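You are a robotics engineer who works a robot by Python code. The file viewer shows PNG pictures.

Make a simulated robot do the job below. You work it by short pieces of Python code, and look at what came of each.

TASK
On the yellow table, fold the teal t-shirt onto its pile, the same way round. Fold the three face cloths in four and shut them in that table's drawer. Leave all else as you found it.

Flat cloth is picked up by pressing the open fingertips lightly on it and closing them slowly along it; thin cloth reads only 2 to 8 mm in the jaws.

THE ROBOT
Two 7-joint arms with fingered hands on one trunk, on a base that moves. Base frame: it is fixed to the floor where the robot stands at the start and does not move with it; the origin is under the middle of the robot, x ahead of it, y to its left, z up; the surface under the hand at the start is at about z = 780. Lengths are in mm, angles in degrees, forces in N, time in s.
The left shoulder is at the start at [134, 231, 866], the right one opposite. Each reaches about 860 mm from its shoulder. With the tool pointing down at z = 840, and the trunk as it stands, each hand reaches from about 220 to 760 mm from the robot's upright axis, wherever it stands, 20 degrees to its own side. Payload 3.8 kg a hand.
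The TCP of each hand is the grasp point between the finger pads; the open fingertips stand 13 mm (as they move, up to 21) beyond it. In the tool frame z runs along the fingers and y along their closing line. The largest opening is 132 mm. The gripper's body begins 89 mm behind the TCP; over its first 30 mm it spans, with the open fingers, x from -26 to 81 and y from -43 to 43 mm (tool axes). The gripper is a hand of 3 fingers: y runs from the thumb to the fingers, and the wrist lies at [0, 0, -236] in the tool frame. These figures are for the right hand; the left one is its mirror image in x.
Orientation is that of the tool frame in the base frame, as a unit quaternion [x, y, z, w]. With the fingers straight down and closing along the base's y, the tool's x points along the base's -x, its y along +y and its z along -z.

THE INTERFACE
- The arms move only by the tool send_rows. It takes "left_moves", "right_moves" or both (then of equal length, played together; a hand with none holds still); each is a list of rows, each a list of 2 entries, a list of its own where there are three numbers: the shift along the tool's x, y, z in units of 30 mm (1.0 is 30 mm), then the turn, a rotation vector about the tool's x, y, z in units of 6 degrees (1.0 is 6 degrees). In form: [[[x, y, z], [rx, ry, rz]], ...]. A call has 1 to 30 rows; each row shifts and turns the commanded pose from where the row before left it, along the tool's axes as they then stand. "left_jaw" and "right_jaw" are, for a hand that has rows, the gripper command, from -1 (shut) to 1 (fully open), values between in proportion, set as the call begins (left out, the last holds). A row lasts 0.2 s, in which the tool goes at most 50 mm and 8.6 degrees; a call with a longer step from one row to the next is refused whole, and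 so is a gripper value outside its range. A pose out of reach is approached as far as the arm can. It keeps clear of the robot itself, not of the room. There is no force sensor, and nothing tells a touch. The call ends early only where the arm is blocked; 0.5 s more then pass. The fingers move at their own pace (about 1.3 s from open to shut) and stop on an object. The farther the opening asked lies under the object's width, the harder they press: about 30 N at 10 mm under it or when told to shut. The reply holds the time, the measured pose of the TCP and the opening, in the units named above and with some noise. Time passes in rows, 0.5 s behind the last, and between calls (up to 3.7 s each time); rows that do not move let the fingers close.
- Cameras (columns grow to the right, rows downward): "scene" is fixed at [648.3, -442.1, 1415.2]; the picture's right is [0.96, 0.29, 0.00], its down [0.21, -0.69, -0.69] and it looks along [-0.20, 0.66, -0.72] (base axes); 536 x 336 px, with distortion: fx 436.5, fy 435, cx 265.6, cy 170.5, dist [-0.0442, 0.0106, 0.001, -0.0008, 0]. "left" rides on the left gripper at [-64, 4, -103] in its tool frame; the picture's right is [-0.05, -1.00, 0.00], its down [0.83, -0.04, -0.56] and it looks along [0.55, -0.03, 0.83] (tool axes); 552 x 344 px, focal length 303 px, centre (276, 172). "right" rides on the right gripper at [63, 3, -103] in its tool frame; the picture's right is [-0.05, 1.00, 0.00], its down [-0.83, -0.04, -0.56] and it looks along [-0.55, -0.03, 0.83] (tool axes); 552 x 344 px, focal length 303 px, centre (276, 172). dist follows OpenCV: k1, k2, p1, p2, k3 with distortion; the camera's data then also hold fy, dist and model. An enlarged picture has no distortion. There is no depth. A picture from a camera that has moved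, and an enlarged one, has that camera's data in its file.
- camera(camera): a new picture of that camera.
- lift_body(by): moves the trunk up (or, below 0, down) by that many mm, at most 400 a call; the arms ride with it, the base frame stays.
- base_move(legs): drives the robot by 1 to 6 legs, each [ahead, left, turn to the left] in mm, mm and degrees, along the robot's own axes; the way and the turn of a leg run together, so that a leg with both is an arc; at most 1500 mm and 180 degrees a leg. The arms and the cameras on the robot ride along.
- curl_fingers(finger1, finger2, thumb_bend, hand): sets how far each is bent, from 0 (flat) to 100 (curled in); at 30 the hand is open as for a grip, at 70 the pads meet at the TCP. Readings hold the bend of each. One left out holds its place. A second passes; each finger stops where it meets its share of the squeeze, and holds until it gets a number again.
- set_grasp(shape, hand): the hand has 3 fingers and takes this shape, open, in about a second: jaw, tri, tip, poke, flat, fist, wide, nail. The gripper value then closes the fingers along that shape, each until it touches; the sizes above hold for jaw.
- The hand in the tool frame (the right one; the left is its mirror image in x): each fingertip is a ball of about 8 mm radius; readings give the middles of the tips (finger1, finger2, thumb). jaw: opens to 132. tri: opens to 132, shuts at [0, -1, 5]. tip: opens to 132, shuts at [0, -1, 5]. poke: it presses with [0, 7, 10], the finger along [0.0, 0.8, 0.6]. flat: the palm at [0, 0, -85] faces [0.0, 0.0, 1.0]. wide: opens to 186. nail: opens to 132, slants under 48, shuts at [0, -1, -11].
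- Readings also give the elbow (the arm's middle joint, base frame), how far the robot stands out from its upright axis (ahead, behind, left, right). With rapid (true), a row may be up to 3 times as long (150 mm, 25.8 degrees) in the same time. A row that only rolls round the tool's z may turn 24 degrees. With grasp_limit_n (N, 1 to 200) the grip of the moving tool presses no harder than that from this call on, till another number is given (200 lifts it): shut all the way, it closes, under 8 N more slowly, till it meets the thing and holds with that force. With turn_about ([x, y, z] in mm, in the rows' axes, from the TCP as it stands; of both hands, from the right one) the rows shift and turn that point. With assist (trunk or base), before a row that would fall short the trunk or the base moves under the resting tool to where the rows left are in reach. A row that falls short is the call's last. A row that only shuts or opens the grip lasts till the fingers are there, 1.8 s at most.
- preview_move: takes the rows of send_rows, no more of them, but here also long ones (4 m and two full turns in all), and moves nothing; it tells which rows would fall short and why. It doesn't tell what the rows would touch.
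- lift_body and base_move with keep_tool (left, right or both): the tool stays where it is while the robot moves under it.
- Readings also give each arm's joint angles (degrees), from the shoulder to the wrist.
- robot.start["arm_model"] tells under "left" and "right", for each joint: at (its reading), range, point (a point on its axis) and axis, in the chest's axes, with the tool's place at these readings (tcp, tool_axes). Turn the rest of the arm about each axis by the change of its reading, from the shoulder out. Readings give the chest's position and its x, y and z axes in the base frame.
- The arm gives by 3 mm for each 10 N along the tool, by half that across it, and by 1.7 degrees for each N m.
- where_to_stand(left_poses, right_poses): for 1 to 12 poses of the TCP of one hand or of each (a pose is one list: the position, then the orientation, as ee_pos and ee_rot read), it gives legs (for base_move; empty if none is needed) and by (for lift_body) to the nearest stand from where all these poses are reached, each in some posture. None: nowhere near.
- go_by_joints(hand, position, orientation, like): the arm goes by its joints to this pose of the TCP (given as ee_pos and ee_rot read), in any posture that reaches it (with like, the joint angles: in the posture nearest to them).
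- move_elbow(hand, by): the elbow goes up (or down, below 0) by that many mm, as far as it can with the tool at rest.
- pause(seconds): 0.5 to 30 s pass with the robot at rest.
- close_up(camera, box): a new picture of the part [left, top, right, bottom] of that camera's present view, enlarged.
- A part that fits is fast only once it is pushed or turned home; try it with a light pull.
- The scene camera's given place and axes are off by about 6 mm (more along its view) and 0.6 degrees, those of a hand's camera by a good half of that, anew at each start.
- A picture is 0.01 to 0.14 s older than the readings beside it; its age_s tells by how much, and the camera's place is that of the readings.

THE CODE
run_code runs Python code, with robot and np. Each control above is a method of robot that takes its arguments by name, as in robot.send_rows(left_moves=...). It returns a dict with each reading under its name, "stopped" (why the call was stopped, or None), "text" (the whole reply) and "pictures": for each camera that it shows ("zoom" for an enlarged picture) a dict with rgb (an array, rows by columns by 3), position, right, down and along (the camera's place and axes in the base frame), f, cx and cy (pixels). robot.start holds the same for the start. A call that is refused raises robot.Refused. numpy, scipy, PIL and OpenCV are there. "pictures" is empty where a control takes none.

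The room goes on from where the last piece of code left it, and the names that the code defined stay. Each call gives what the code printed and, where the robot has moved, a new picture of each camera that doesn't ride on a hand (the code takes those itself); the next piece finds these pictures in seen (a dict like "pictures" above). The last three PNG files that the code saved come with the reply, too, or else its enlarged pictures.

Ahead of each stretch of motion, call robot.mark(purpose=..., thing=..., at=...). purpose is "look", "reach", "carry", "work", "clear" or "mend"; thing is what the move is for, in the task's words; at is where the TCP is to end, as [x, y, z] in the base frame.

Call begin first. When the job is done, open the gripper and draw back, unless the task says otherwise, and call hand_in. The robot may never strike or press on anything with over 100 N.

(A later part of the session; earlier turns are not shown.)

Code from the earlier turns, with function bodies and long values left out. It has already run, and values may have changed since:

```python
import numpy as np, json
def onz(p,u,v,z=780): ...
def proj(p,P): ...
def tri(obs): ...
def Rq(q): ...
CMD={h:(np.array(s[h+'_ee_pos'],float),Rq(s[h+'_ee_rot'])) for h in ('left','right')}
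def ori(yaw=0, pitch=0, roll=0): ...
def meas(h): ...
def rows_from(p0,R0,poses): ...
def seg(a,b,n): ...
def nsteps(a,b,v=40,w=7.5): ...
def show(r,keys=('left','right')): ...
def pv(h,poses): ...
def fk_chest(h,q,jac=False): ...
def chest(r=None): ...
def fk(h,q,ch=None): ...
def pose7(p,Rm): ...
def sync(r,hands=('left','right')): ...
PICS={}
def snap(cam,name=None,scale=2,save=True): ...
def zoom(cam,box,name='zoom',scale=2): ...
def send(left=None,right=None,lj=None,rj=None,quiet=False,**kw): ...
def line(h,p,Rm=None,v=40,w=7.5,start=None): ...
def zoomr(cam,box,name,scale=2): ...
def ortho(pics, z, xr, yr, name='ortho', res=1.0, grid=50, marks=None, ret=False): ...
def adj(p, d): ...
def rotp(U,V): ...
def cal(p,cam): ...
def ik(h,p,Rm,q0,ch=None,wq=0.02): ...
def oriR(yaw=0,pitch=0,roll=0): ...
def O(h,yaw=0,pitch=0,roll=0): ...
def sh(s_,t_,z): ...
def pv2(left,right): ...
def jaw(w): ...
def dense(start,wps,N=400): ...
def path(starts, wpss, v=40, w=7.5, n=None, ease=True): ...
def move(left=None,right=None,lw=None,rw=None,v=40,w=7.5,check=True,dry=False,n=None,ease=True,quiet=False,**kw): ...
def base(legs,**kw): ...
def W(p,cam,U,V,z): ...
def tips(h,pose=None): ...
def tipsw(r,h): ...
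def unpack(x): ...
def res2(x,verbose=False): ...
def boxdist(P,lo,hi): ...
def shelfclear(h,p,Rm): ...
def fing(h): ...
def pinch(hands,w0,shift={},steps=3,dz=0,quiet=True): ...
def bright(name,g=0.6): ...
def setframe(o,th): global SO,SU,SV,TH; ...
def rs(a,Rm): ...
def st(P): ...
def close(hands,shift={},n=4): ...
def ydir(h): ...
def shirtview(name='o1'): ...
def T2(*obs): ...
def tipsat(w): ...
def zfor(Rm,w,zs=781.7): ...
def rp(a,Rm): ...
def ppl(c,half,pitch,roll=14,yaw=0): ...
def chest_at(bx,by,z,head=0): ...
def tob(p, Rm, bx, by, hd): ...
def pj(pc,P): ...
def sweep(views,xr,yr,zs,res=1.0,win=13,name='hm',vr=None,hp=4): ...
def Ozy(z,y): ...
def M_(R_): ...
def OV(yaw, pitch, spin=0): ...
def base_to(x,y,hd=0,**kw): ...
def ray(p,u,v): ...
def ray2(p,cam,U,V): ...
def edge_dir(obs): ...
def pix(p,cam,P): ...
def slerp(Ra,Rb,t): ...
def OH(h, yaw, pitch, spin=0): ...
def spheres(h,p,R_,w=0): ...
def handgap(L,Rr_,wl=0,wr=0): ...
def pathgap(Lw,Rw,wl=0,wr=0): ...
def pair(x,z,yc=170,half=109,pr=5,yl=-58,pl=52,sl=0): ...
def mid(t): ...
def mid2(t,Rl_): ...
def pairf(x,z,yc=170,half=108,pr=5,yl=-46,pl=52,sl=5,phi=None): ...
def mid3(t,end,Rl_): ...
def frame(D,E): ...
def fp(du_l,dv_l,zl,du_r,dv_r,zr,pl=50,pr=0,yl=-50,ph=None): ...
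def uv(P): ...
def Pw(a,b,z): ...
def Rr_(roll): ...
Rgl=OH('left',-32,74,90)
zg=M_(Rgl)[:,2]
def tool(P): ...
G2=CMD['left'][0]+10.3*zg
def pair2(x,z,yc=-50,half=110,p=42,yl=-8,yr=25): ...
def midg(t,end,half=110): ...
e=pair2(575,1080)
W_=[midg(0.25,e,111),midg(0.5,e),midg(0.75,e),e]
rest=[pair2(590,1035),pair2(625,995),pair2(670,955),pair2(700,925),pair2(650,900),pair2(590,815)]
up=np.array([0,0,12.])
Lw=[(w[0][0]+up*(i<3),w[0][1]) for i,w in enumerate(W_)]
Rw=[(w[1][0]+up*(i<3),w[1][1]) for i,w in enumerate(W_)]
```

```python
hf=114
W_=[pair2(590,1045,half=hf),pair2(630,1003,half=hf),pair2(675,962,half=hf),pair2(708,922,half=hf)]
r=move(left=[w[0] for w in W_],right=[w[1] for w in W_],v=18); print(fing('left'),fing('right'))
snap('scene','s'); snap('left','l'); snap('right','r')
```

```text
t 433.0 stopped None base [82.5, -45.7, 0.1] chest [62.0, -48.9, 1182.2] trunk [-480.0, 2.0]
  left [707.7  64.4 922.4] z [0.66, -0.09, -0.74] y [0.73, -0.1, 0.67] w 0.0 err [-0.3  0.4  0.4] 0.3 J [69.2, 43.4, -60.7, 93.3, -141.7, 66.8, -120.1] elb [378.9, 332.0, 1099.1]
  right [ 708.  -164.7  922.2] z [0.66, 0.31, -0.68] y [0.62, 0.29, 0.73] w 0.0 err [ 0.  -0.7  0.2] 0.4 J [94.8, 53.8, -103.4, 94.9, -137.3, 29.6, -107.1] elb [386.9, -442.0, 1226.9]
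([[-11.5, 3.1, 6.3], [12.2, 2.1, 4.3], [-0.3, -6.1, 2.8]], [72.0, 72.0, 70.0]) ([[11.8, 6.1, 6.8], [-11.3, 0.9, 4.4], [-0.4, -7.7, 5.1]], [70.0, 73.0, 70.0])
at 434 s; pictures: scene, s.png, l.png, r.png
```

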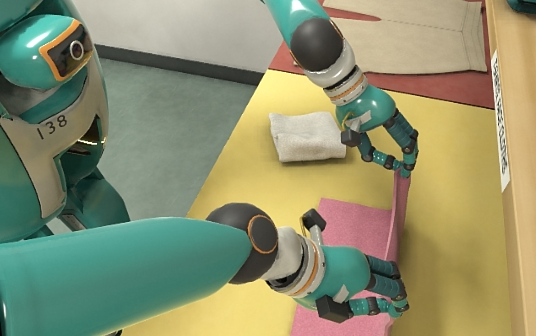

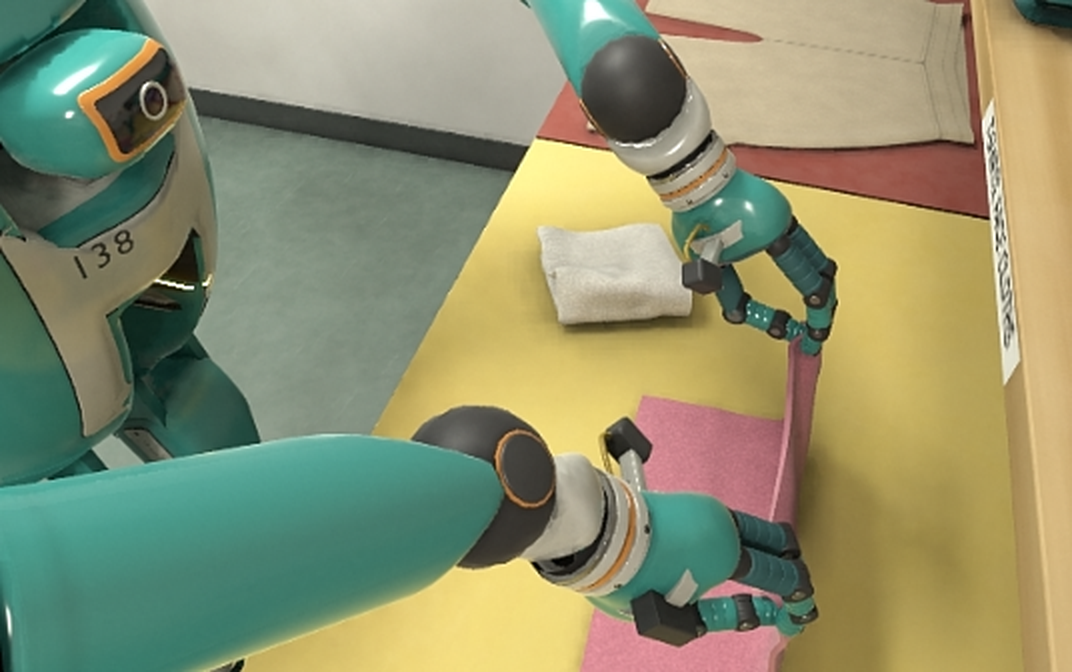

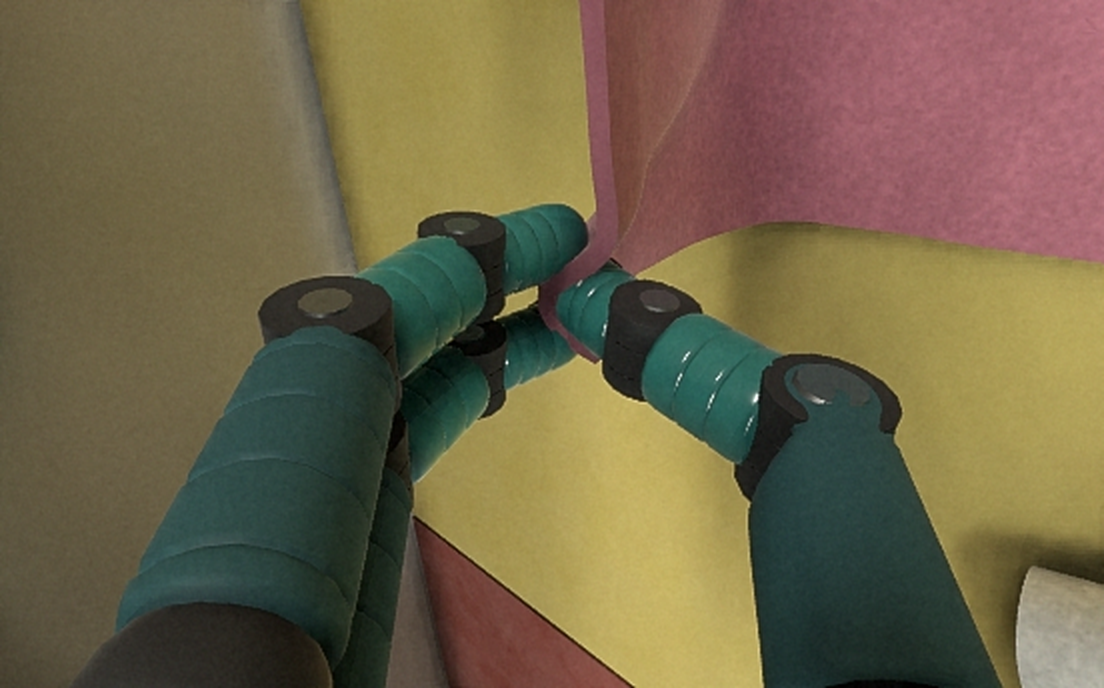

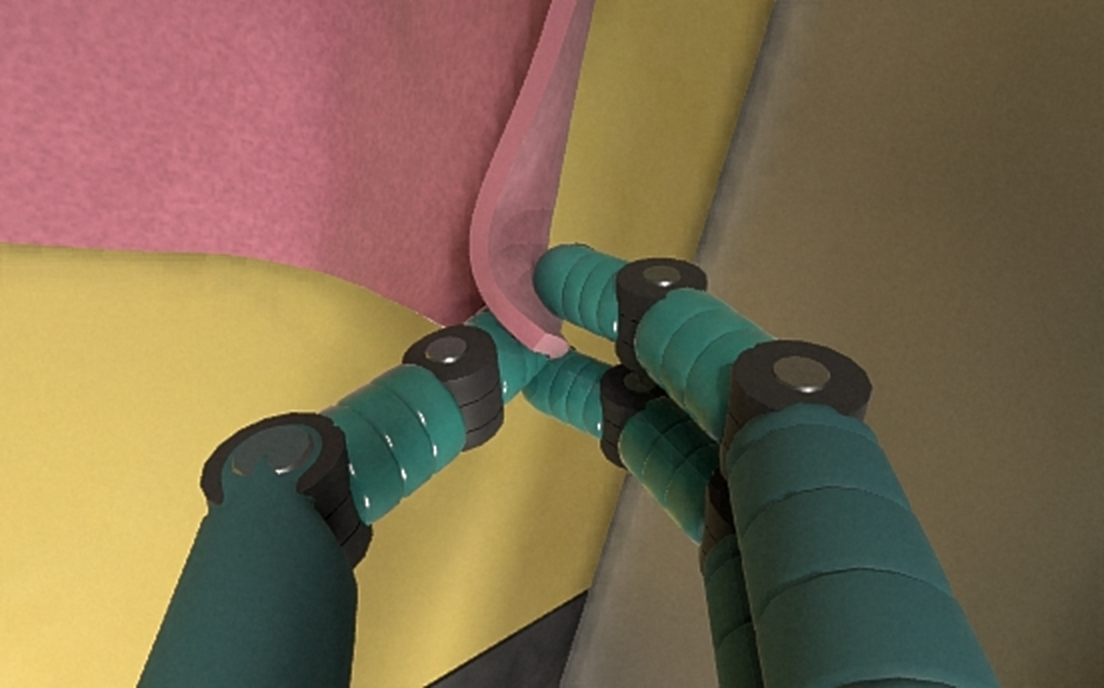

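```python
S,Lc,Rc=PICS['s'],PICS['l'],PICS['r']
print('near-left corner',W(S,'scene',642,396,785),'near edge',W(S,'scene',582,668,785),W(S,'scene',592,620,785))
print('left side',W(S,'scene',782,420,785),W(Lc,'left',1100,262,785),W(Lc,'left',850,225,785))
print('right side',W(Rc,'right',3,243,785),W(Rc,'right',200,253,785))
```

```text
near-left corner [585.4  86.4 785. ] near edge [ 598.7 -183.1  785. ] [ 596.3 -144.3  785. ]
left side [715.   95.6 785. ] [627.3  79.5 785. ] [695.8  81.2 785. ]
right side [ 643.  -187.1  785. ] [ 691.9 -185.9  785. ]
at 434 s; pictures: none, as the robot has not moved
```

```python
def lp(x,y,z,p=44): return (np.array([x,y,z],float),OH('left',-5,p,0))
def rp_(x,y,z,p=48): return (np.array([x,y,z],float),OH('right',26,p,0))
Lw=[lp(700,65,912),lp(660,64,895),lp(622,62.5,860),lp(602,61.5,832,46)]
Rw=[rp_(719,-163,902),rp_(682,-165,886),rp_(646,-166.5,854),rp_(627,-167.5,830,49)]
move(left=Lw+[lp(595,61.5,814,46)],right=Rw+[rp_(620,-168,814,49)],dry=True)
r=move(left=Lw,right=Rw,v=16); print(fing('left'),fing('right'))
snap('scene','s'); snap('left','l'); snap('right','r')
```

```text
PREVIEW 6 rows: every row is in reach
t 440.5 stopped None base [82.5, -45.8, 0.1] chest [62.4, -48.9, 1182.0] trunk [-480.0, 2.0]
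  left [601.5  62.3 831.4] z [0.72, -0.07, -0.7] y [0.69, -0.06, 0.72] w 0.0 err [-0.5  0.8 -0.6] 0.3 J [62.8, 46.7, -78.0, 111.4, -163.9, 70.5, -92.1] elb [352.9, 357.0, 1069.0]
  right [ 627.  -168.1  829.8] z [0.68, 0.33, -0.65] y [0.59, 0.29, 0.76] w 0.0 err [-0.  -0.6 -0.2] 0.3 J [67.8, 55.8, -86.4, 106.5, -164.2, 40.4, -101.9] elb [345.9, -487.9, 1113.0]
([[-11.5, 3.1, 6.3], [12.2, 2.1, 4.3], [-0.3, -6.1, 2.8]], [72.0, 72.0, 70.0]) ([[11.8, 6.1, 6.8], [-11.3, 0.9, 4.4], [-0.4, -7.7, 5.1]], [70.0, 73.0, 70.0])
at 441 s; pictures: scene, s.png, l.png, r.png
```

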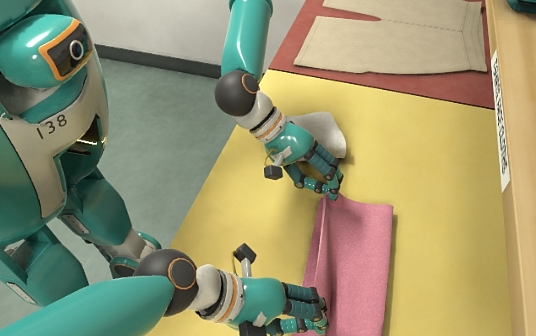

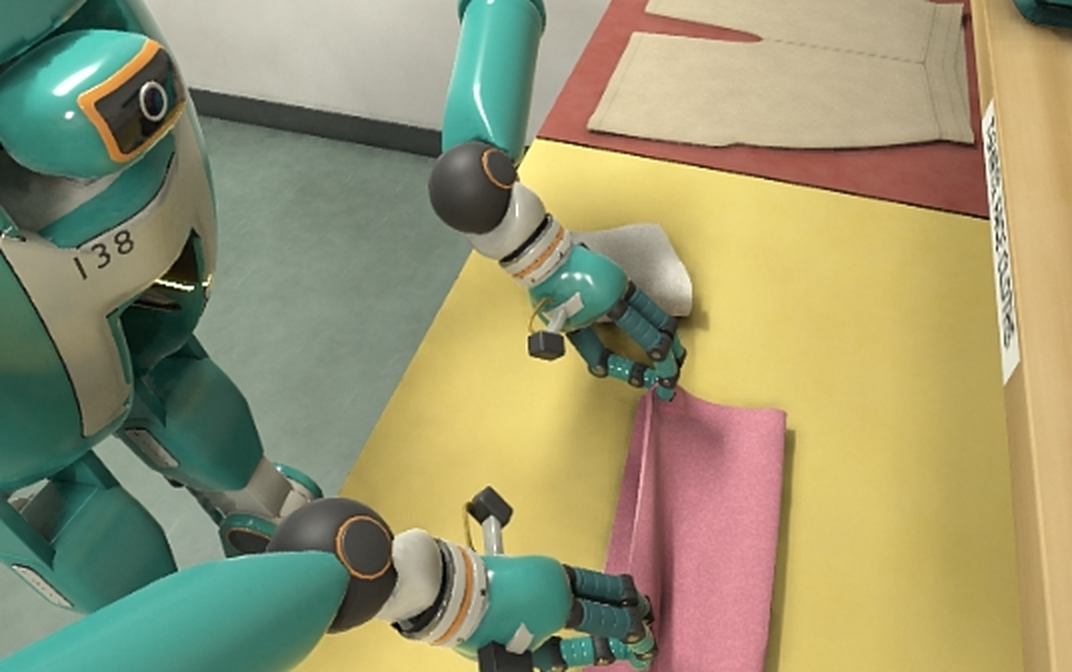

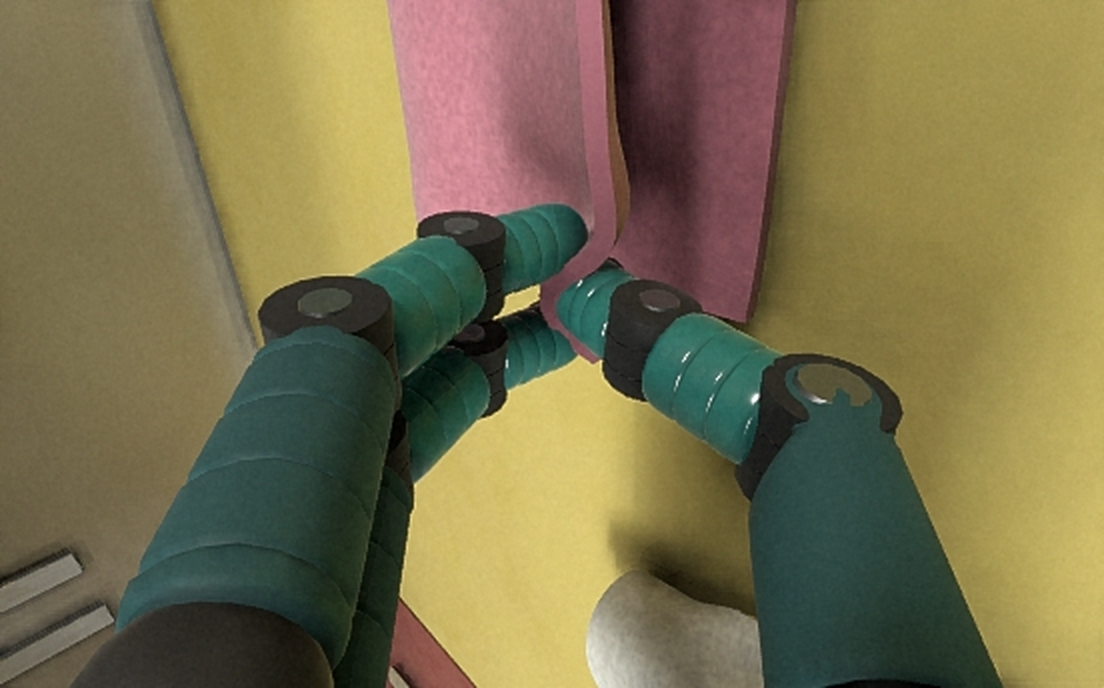

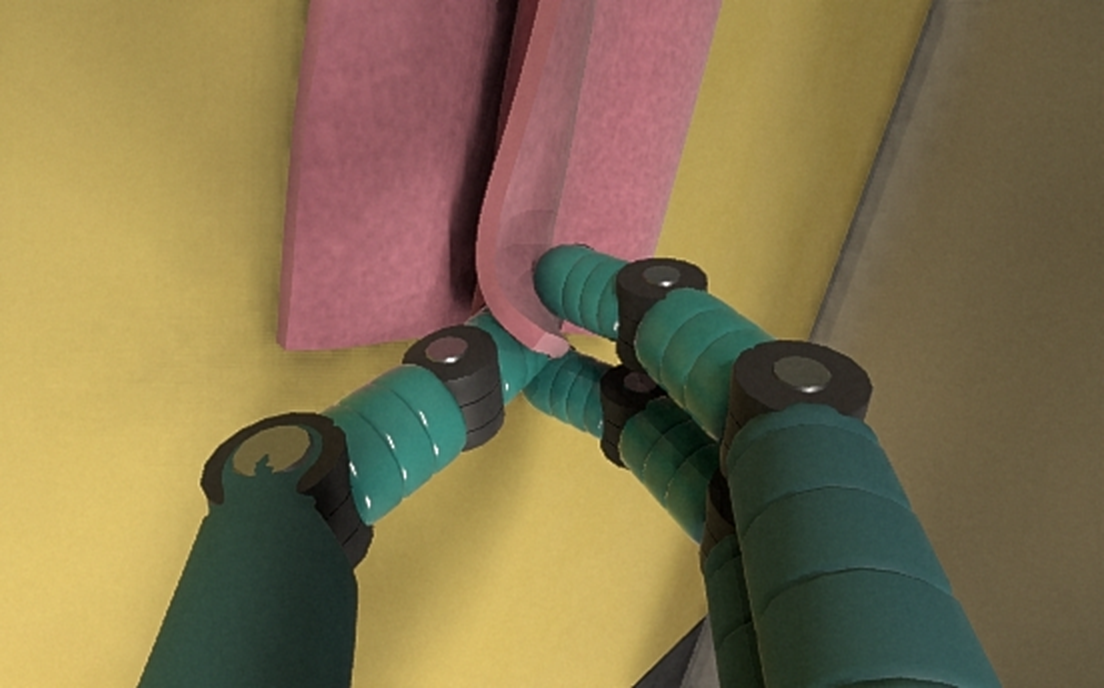

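```python
S,Lc,Rc=PICS['s'],PICS['l'],PICS['r']
print('lower L',W(Lc,'left',745,320,786),'lower R',W(Rc,'right',287,349,786))
print('fold',W(S,'scene',785,415,792),W(S,'scene',766,660,792),W(Lc,'left',415,225,795),W(Lc,'left',388,3,795),W(Rc,'right',657,255,795),W(Rc,'right',720,3,795))
print('right side of top layer',W(Rc,'right',600,336,793))
```

```text
lower L [584.8  76.7 786. ] lower R [ 594.8 -186.9  786. ]
fold [716.2  96.3 792. ] [ 727.4 -141.2  792. ] [723.7  84.4 795. ] [723.    8.5 795. ] [ 729.8 -152.5  795. ] [723.  -67.3 795. ]
right side of top layer [ 708.9 -184.6  793. ]
at 441 s; pictures: none, as the robot has not moved
```

```python
l2=lp(593,61,813,42); r2=rp_(614,-168,813,45)
r=move(left=[l2],right=[r2],v=12)
robot.mark(purpose='clear',thing='the pink face cloth',at=[570,-170,850])
L=[(l2[0]+d,l2[1]) for d in ([0,0,1],[-3,0,3],[-9,0,6],[-18,0,10],[-28,0,20])]
Rr2=[(r2[0]+d,r2[1]) for d in ([0,0,1],[-3,-1,3],[-10,-3,6],[-21,-7,9],[-34,-12,18])]
r=send(left=L,right=Rr2,lj=jaw(28),rj=jaw(30))
snap('scene','s'); snap('left','l'); snap('right','r')
```

```text
t 442.3 stopped None base [82.5, -45.7, 0.1] chest [61.6, -48.9, 1182.5] trunk [-480.0, 2.0]
  left [592.4  61.5 813.4] z [0.67, -0.06, -0.74] y [0.74, -0.07, 0.67] w 0.0 err [-0.6  0.5  0.4] 0.4 J [62.4, 45.7, -78.6, 109.8, -160.6, 70.0, -93.4] elb [353.1, 353.0, 1066.2]
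  right [ 614.  -168.7  813.7] z [0.64, 0.31, -0.71] y [0.64, 0.31, 0.71] w 0.0 err [ 0.  -0.7  0.7] 0.1 J [68.9, 54.9, -88.6, 106.1, -159.5, 41.1, -103.7] elb [349.8, -483.1, 1116.1]
t 444.4 stopped None base [82.5, -45.7, 0.1] chest [61.6, -49.0, 1182.5] trunk [-480.0, 2.0]
  left [564.5  61.4 833.3] z [0.67, -0.06, -0.74] y [0.74, -0.07, 0.67] w 30.8 err [-0.5  0.4  0.3] 0.4 J [62.5, 47.7, -78.3, 117.5, -160.6, 75.4, -91.6] elb [349.9, 362.1, 1073.1]
  right [ 579.9 -181.4  831. ] z [0.64, 0.31, -0.71] y [0.64, 0.31, 0.71] w 32.0 err [-0.1 -1.4  0. ] 0.1 J [67.6, 60.3, -87.8, 115.6, -161.4, 45.0, -102.2] elb [333.0, -506.0, 1126.1]
at 444 s; pictures: scene, s.png, l.png, r.png
```

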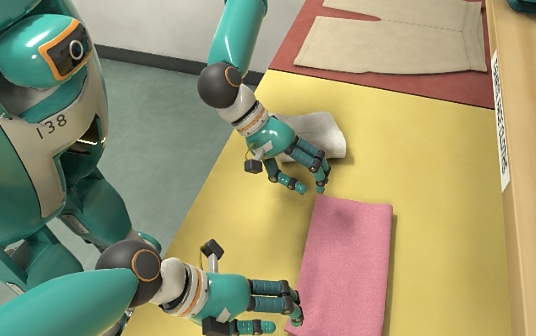

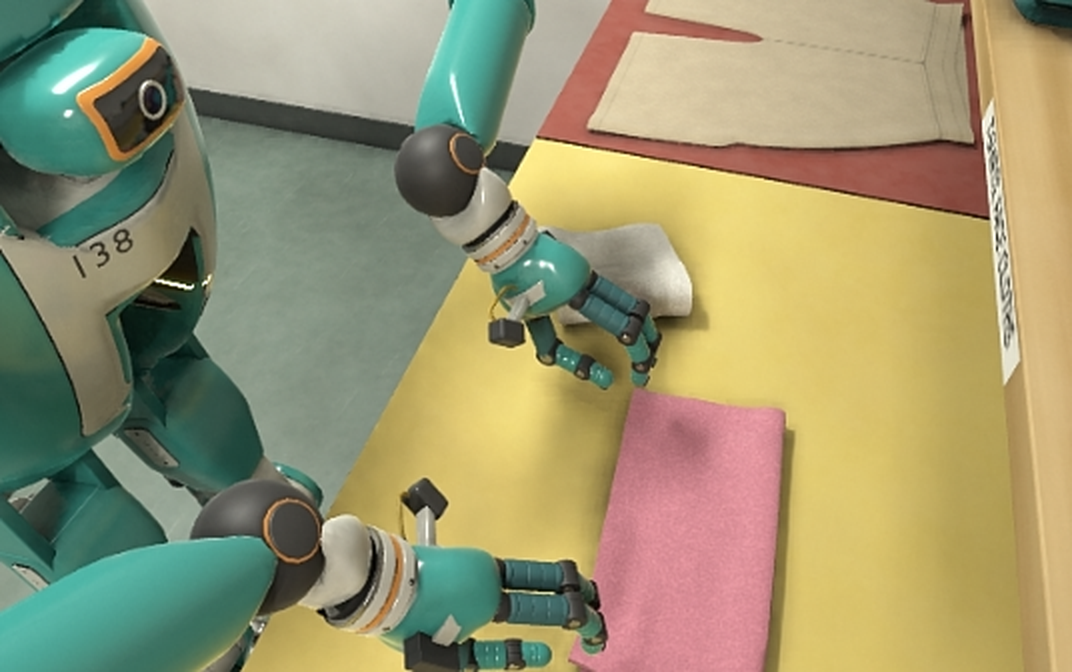

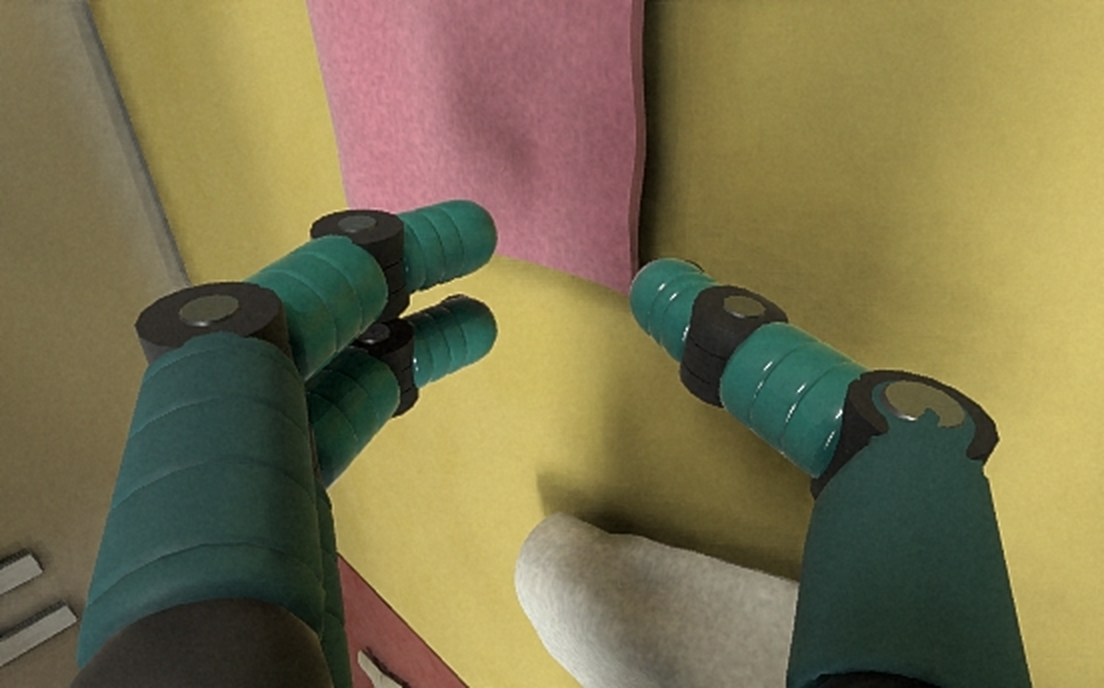

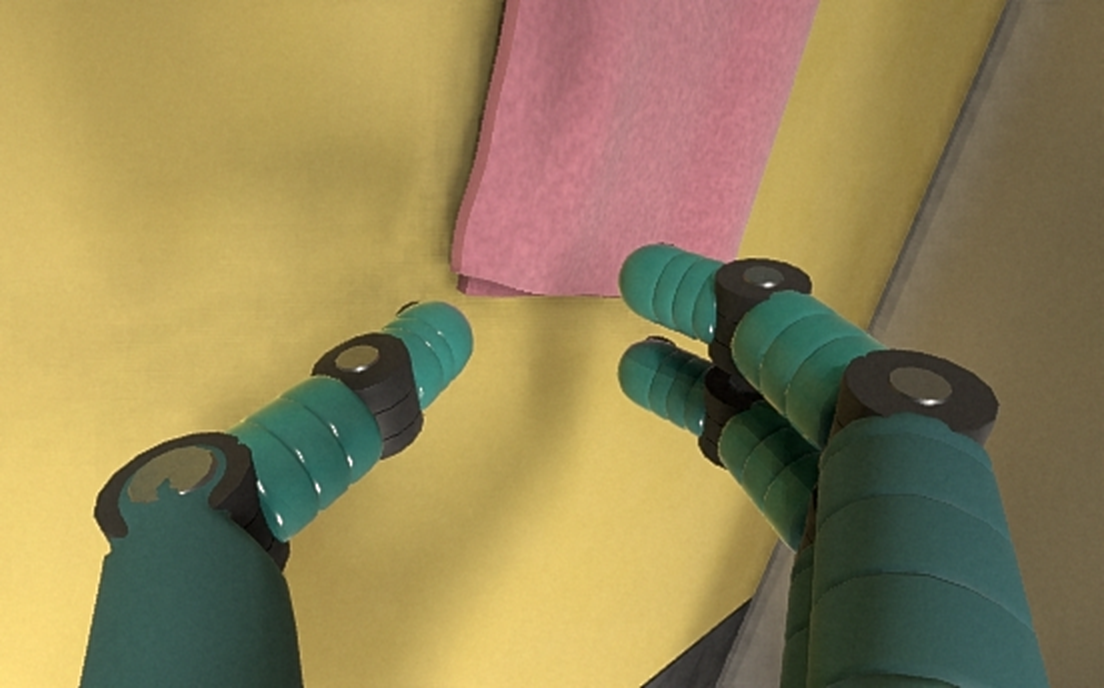

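```python
Lc,Rc,S=PICS['l'],PICS['r'],PICS['s']
print(W(Lc,'left',628,290,793),W(Rc,'right',455,270,793),W(Rc,'right',560,294,793),W(S,'scene',635,391,793),W(S,'scene',785,411,797))
Rv=O('left',2.5,0,0); C=np.array([655,-52,799.])
def Rl_(roll): return O('left',2.5,0,-roll)
Lw=[(np.array([610,10,875.]),slerp(CMD['left'][1],Rv,.5)),(C+[0,0,50],Rv),(C,Rv),(C+[0,0,120],Rv),(np.array([660,85,903.]),Rl_(16)),(np.array([660,205,816.]),Rl_(54)),(np.array([660,280,826.]),Rl_(52))]
try: move(left=Lw,v=48,w=8.4,dry=True)
except Exception as e: print(e)
```

```text
[578.   77.3 793. ] [ 582.4 -179.3  793. ] [ 625.2 -183.4  793. ] [578.6  83.7 793. ] [715.1  96.7 797. ]
PREVIEW 27 rows: left hand would fall short: row 25, 26, 27 (row 25: the arm is stretched; short by 12.0 mm and 2.0 degrees; the last pose is in reach with the trunk moved by -100.0 mm; with assist the robot looks for a place from which the rows are in reach)
at 444 s; pictures: scene
```

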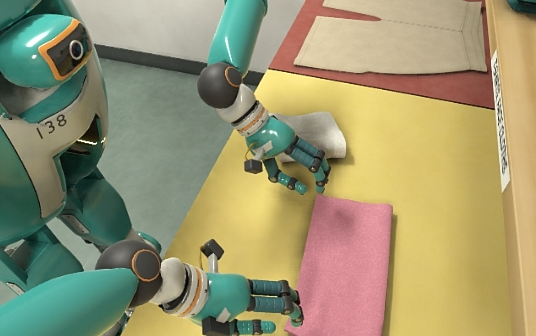

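```python
robot.mark(purpose='reach',thing='the middle of the half-folded pink face cloth',at=[652,-50,799])
Lw=[(np.array([560,10,865.]),slerp(CMD['left'][1],Rv,.5)),(np.array([563,-48,870.]),Rv)]
Rw=[(np.array([560,-250,900.]),OH('right',22,42,25)),(np.array([545,-310,990.]),OH('right',15,40,55))]
print(pathgap(Lw,Rw,90,40))
r=move(left=Lw,right=Rw,lw=96,v=35,w=8.2)
r=base_to(170,-48,0)
snap('scene','s'); snap('left','l')
```

```text
[(108, 248), (116, 255), (138, 262), (135, 268), (145, 277), (172, 289)]
t 447.7 stopped None base [82.5, -45.7, 0.1] chest [62.5, -49.0, 1181.9] trunk [-480.0, 2.0]
  left [562.7 -47.6 870.5] z [-0.01, -0.0, -1.0] y [-0.05, 1.0, -0.0] w 92.0 err [-0.3  0.4  0.5] 0.4 J [72.4, 19.2, -52.8, 76.2, -117.3, 100.0, -25.0] elb [403.0, 202.0, 1069.0]
  right [ 544.9 -310.3  990.9] z [0.63, 0.17, -0.76] y [0.63, -0.68, 0.37] w 32.0 err [-0.1 -0.3  0.9] 0.3 J [70.9, 91.0, -68.5, 133.3, -124.5, 51.8, -64.7] elb [224.2, -583.9, 1236.9]
t 449.4 stopped None base [166.7, -48.0, -0.2] chest [151.9, -51.8, 1182.0] trunk [-479.0, 2.0]
  left [652.4 -51.1 870.7] z [-0.0, -0.0, -1.0] y [-0.04, 1.0, 0.0] w 92.0 err [0. 0. 0.] 0.0 J [72.4, 19.2, -52.9, 76.3, -117.3, 100.0, -25.1] elb [494.0, 199.1, 1069.0]
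  right [ 634.  -313.6  991.2] z [0.63, 0.17, -0.76] y [0.63, -0.68, 0.37] w 32.0 err [0. 0. 0.] 0.0 J [70.9, 90.9, -68.5, 133.3, -124.6, 51.9, -64.7] elb [313.0, -586.9, 1236.9]
stands out [570.0, 280.0, 330.0, 610.0]
at 449 s; pictures: scene, s.png, l.png
```

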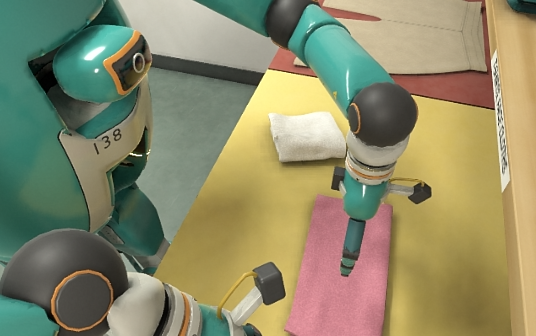

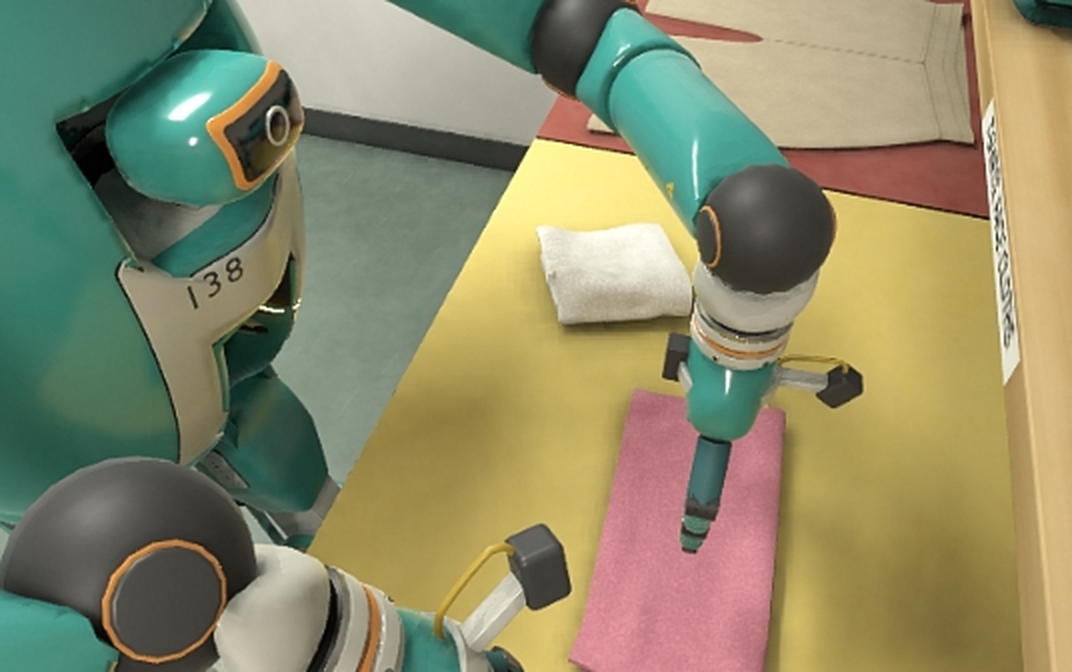

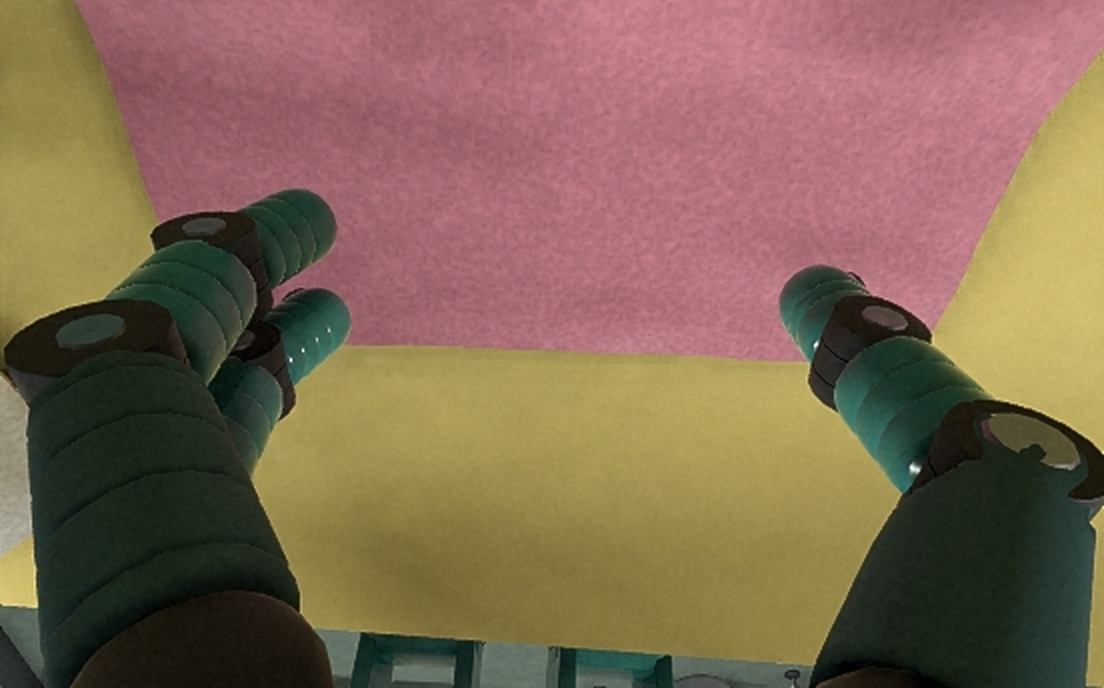

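```python
Lc=PICS['l']
a=[W(Lc,'left',U,V,794) for U,V in ((105,70),(150,200),(1040,130),(965,280),(400,346),(750,359))]; print(np.round(a,1))
yc_=np.mean([p[1] for p in a[:4]]); xc_=(a[4][0]+a[5][0])/2+69; print(xc_,yc_)
hd_=np.degrees(np.arctan2(a[5][0]-a[4][0],a[4][1]-a[5][1])); print(hd_)
Rv=O('left',2,0,0.7)
C=np.array([xc_,yc_,0])
r=move(left=[(C+[0,0,803],Rv)],lw=78,v=22)
r=send(left=[(C+[0,0,800.5],Rv),(C+[0,0,799],Rv)])
print(np.round(tips('left'),1))
```

```text
[[ 671.7   84.6  794. ]
 [ 632.6   82.6  794. ]
 [ 681.3 -190.8  794. ]
 [ 630.4 -192.7  794. ]
 [ 582.6    4.3  794. ]
 [ 589.9 -128.1  794. ]]
655.2403866769557 -54.05809046460736
3.1772327316086604
t 450.8 stopped None base [167.0, -48.0, -0.2] chest [152.6, -51.7, 1181.8] trunk [-479.0, 2.0]
  left [655.8 -54.1 803.2] z [0.0, 0.01, -1.0] y [-0.03, 1.0, 0.01] w 76.8 err [ 0.6 -0.   0.2] 0.2 J [69.1, 16.3, -57.6, 69.5, -121.0, 92.3, -28.3] elb [483.0, 188.2, 1044.9]
t 451.7 stopped None base [167.0, -48.0, -0.2] chest [152.4, -51.7, 1181.8] trunk [-479.0, 2.0]
  left [655.8 -54.5 800. ] z [0.0, 0.01, -1.0] y [-0.03, 1.0, 0.01] w 77.2 err [ 0.6 -0.4  1. ] 0.3 J [68.9, 16.2, -57.7, 69.1, -121.1, 91.8, -28.5] elb [483.0, 187.0, 1044.1]
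[[ 666.2   -8.4  796.3]
 [ 641.9   -7.3  795. ]
 [ 657.5 -102.9  796.2]]
at 452 s; pictures: scene
```

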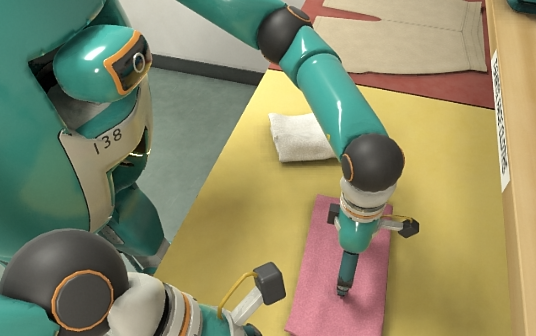

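```python
r=send(left=[(C+[0,0,798.7],Rv)]*10,lj=-1); print(fing('left'))
if r['left_width']>12:
    r=send(left=[(C+[0,0,798.7],Rv)],lj=-1); print(fing('left'))
snap('left','l'); zoom('scene',[270,190,420,330],'z')
```

```text
t 454.2 stopped None base [167.0, -48.0, -0.2] chest [152.4, -51.7, 1181.8] trunk [-479.0, 2.0]
  left [655.8 -54.5 800.4] z [0.0, 0.01, -1.0] y [-0.03, 1.0, 0.01] w 25.4 err [ 0.6 -0.4  1.7] 0.4 J [69.0, 16.2, -57.7, 69.1, -121.1, 91.9, -28.4] elb [483.0, 187.0, 1044.1]
([[-12.0, 19.7, 5.2], [12.1, 21.6, 4.7], [-0.3, -21.2, 4.5]], [63.0, 62.0, 62.0])
t 454.9 stopped None base [167.0, -48.0, -0.2] chest [152.3, -51.6, 1181.8] trunk [-479.0, 2.0]
  left [655.9 -54.1 801. ] z [0.0, 0.01, -1.0] y [-0.03, 1.0, 0.01] w 12.1 err [ 0.7 -0.   2.3] 0.3 J [69.0, 16.2, -57.7, 69.2, -121.1, 91.9, -28.4] elb [482.9, 188.0, 1045.1]
([[-11.9, 12.2, 5.7], [12.3, 14.3, 6.5], [0.0, -19.2, 4.2]], [67.0, 66.0, 65.0])
at 455 s; pictures: scene, l.png, z.png
```

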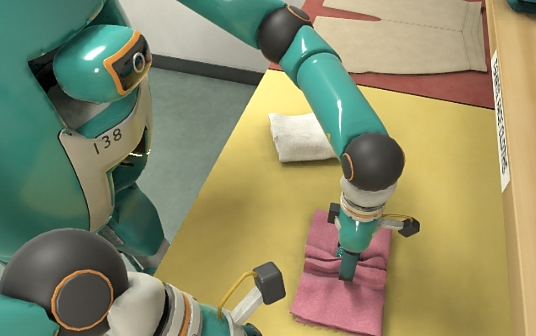

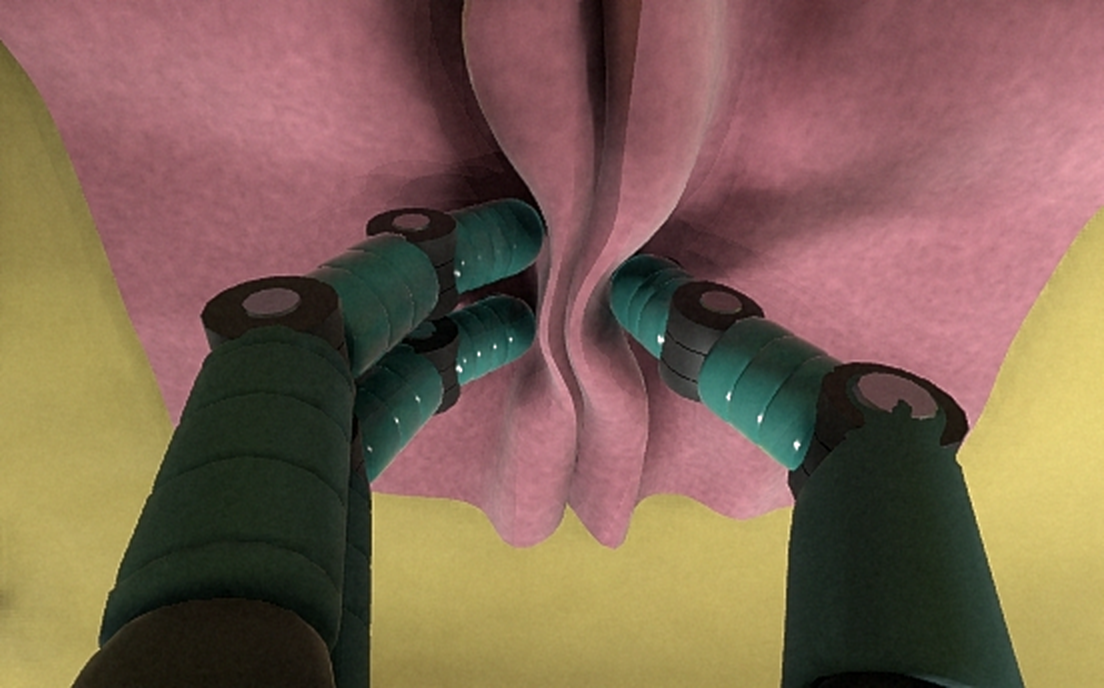

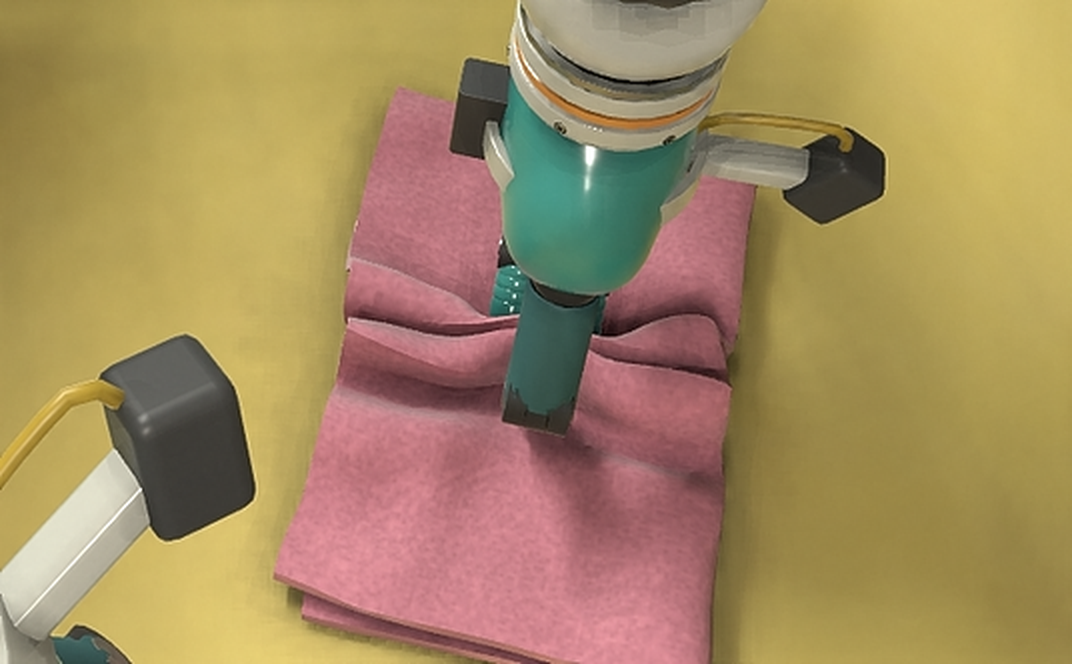

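```python
robot.mark(purpose='work',thing='the pink face cloth: second fold',at=[660,205,816])
r=move(left=[(C+[0,0,850],Rv)],v=16); print(fing('left'))
snap('left','l'); zoom('scene',[260,170,420,330],'z'); snap('right','r')
```

```text
t 456.9 stopped None base [167.0, -48.0, -0.2] chest [152.5, -51.7, 1182.0] trunk [-479.0, 2.0]
  left [655.8 -53.8 850.4] z [0.0, 0.01, -1.0] y [-0.03, 1.0, 0.01] w 10.1 err [0.6 0.3 0.4] 0.3 J [71.7, 17.9, -54.5, 73.6, -118.9, 97.8, -26.4] elb [490.9, 193.1, 1063.1]
([[-12.1, 6.8, 4.2], [11.5, 7.5, 5.0], [-0.1, -17.2, 3.7]], [71.0, 70.0, 64.0])
at 457 s; pictures: scene, l.png, z.png, r.png
```

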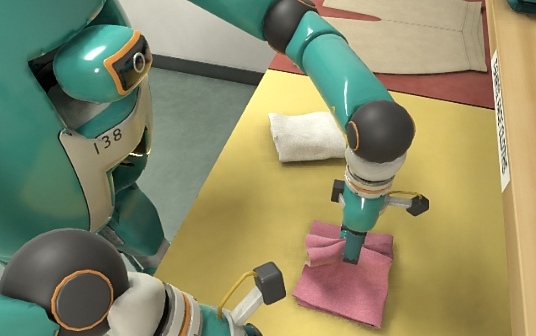

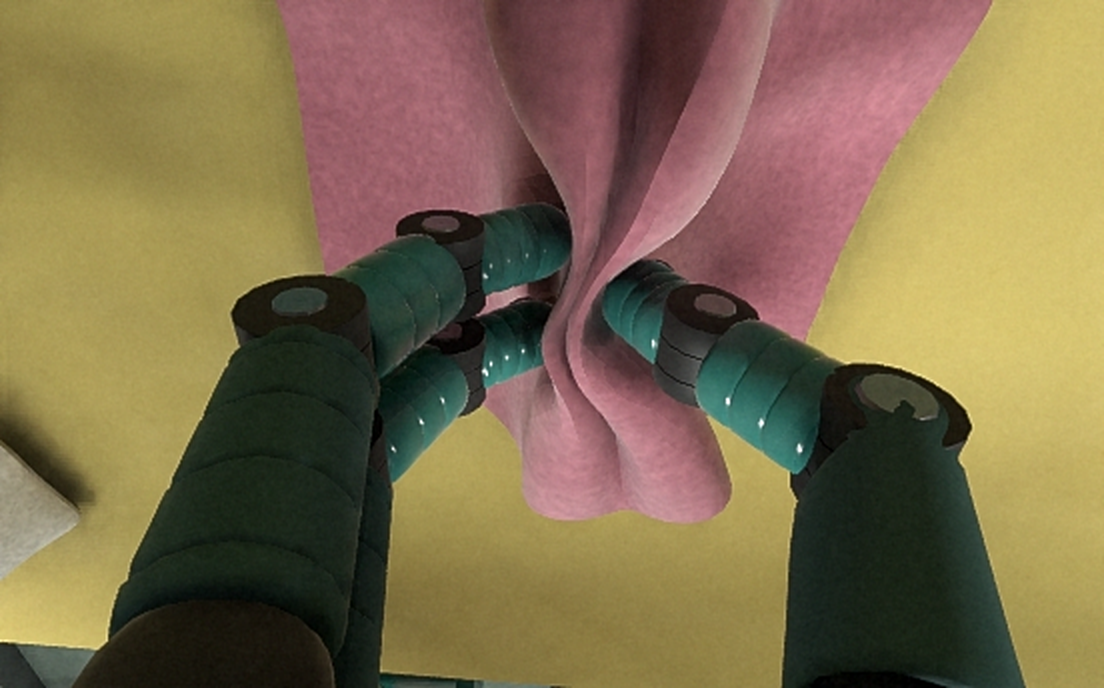

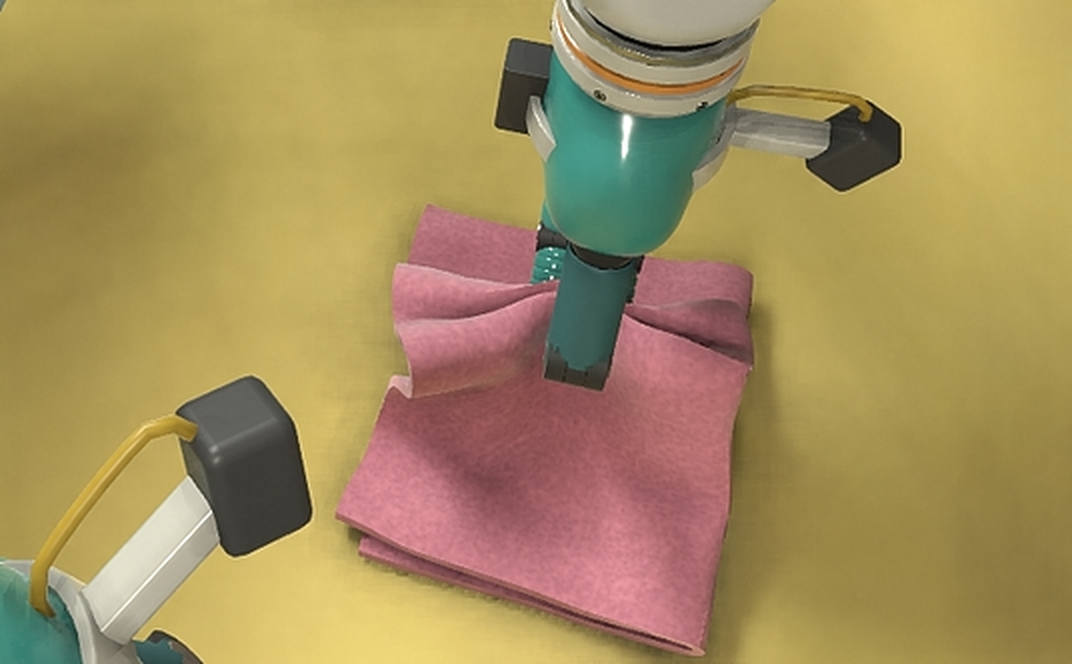

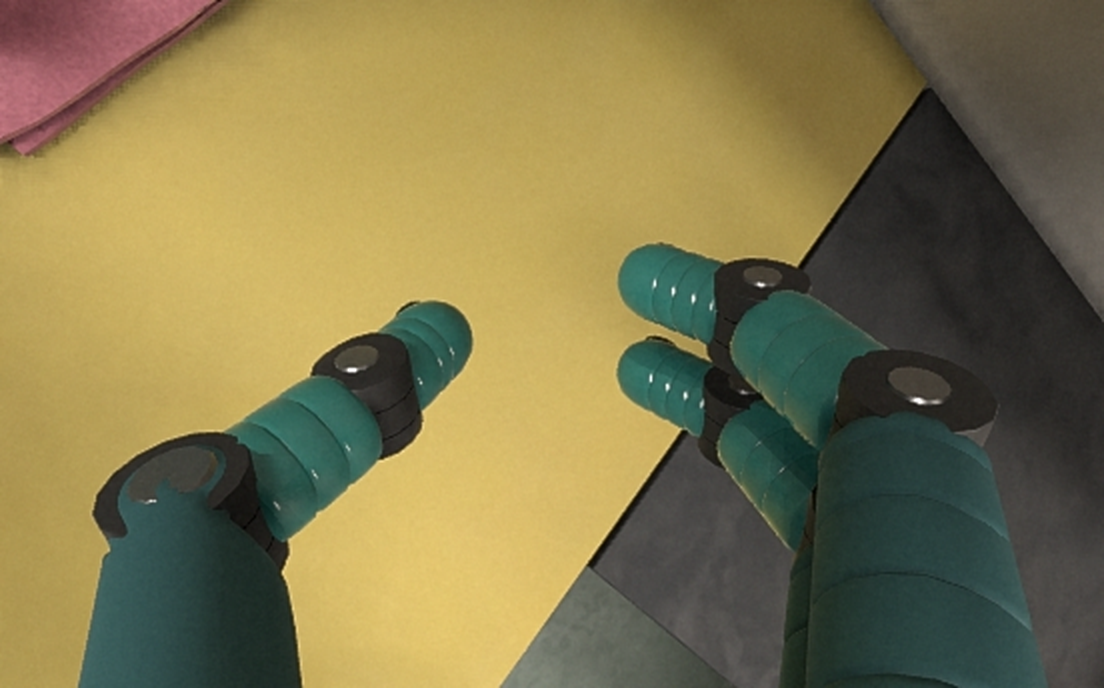

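```python
def Rl_(roll): return O('left',2,0,-roll)
r=move(left=[(C+[0,0,915],Rv),(np.array([668,30,925.]),Rl_(6))],v=18); print(fing('left'))
snap('left','l'); zoom('scene',[280,100,440,270],'z')
```

```text
t 459.3 stopped None base [167.0, -48.0, -0.2] chest [152.7, -51.7, 1181.8] trunk [-479.0, 2.0]
  left [668.2  30.5 924.5] z [-0.0, -0.1, -0.99] y [-0.04, 0.99, -0.1] w 9.8 err [ 0.2  0.5 -0.5] 0.3 J [73.6, 36.8, -51.9, 86.4, -103.9, 96.4, -28.9] elb [490.1, 289.9, 1109.0]
([[-12.4, 5.9, 3.7], [11.8, 6.0, 4.7], [-0.1, -17.2, 3.7]], [71.0, 71.0, 64.0])
at 460 s; pictures: scene, l.png, z.png
```

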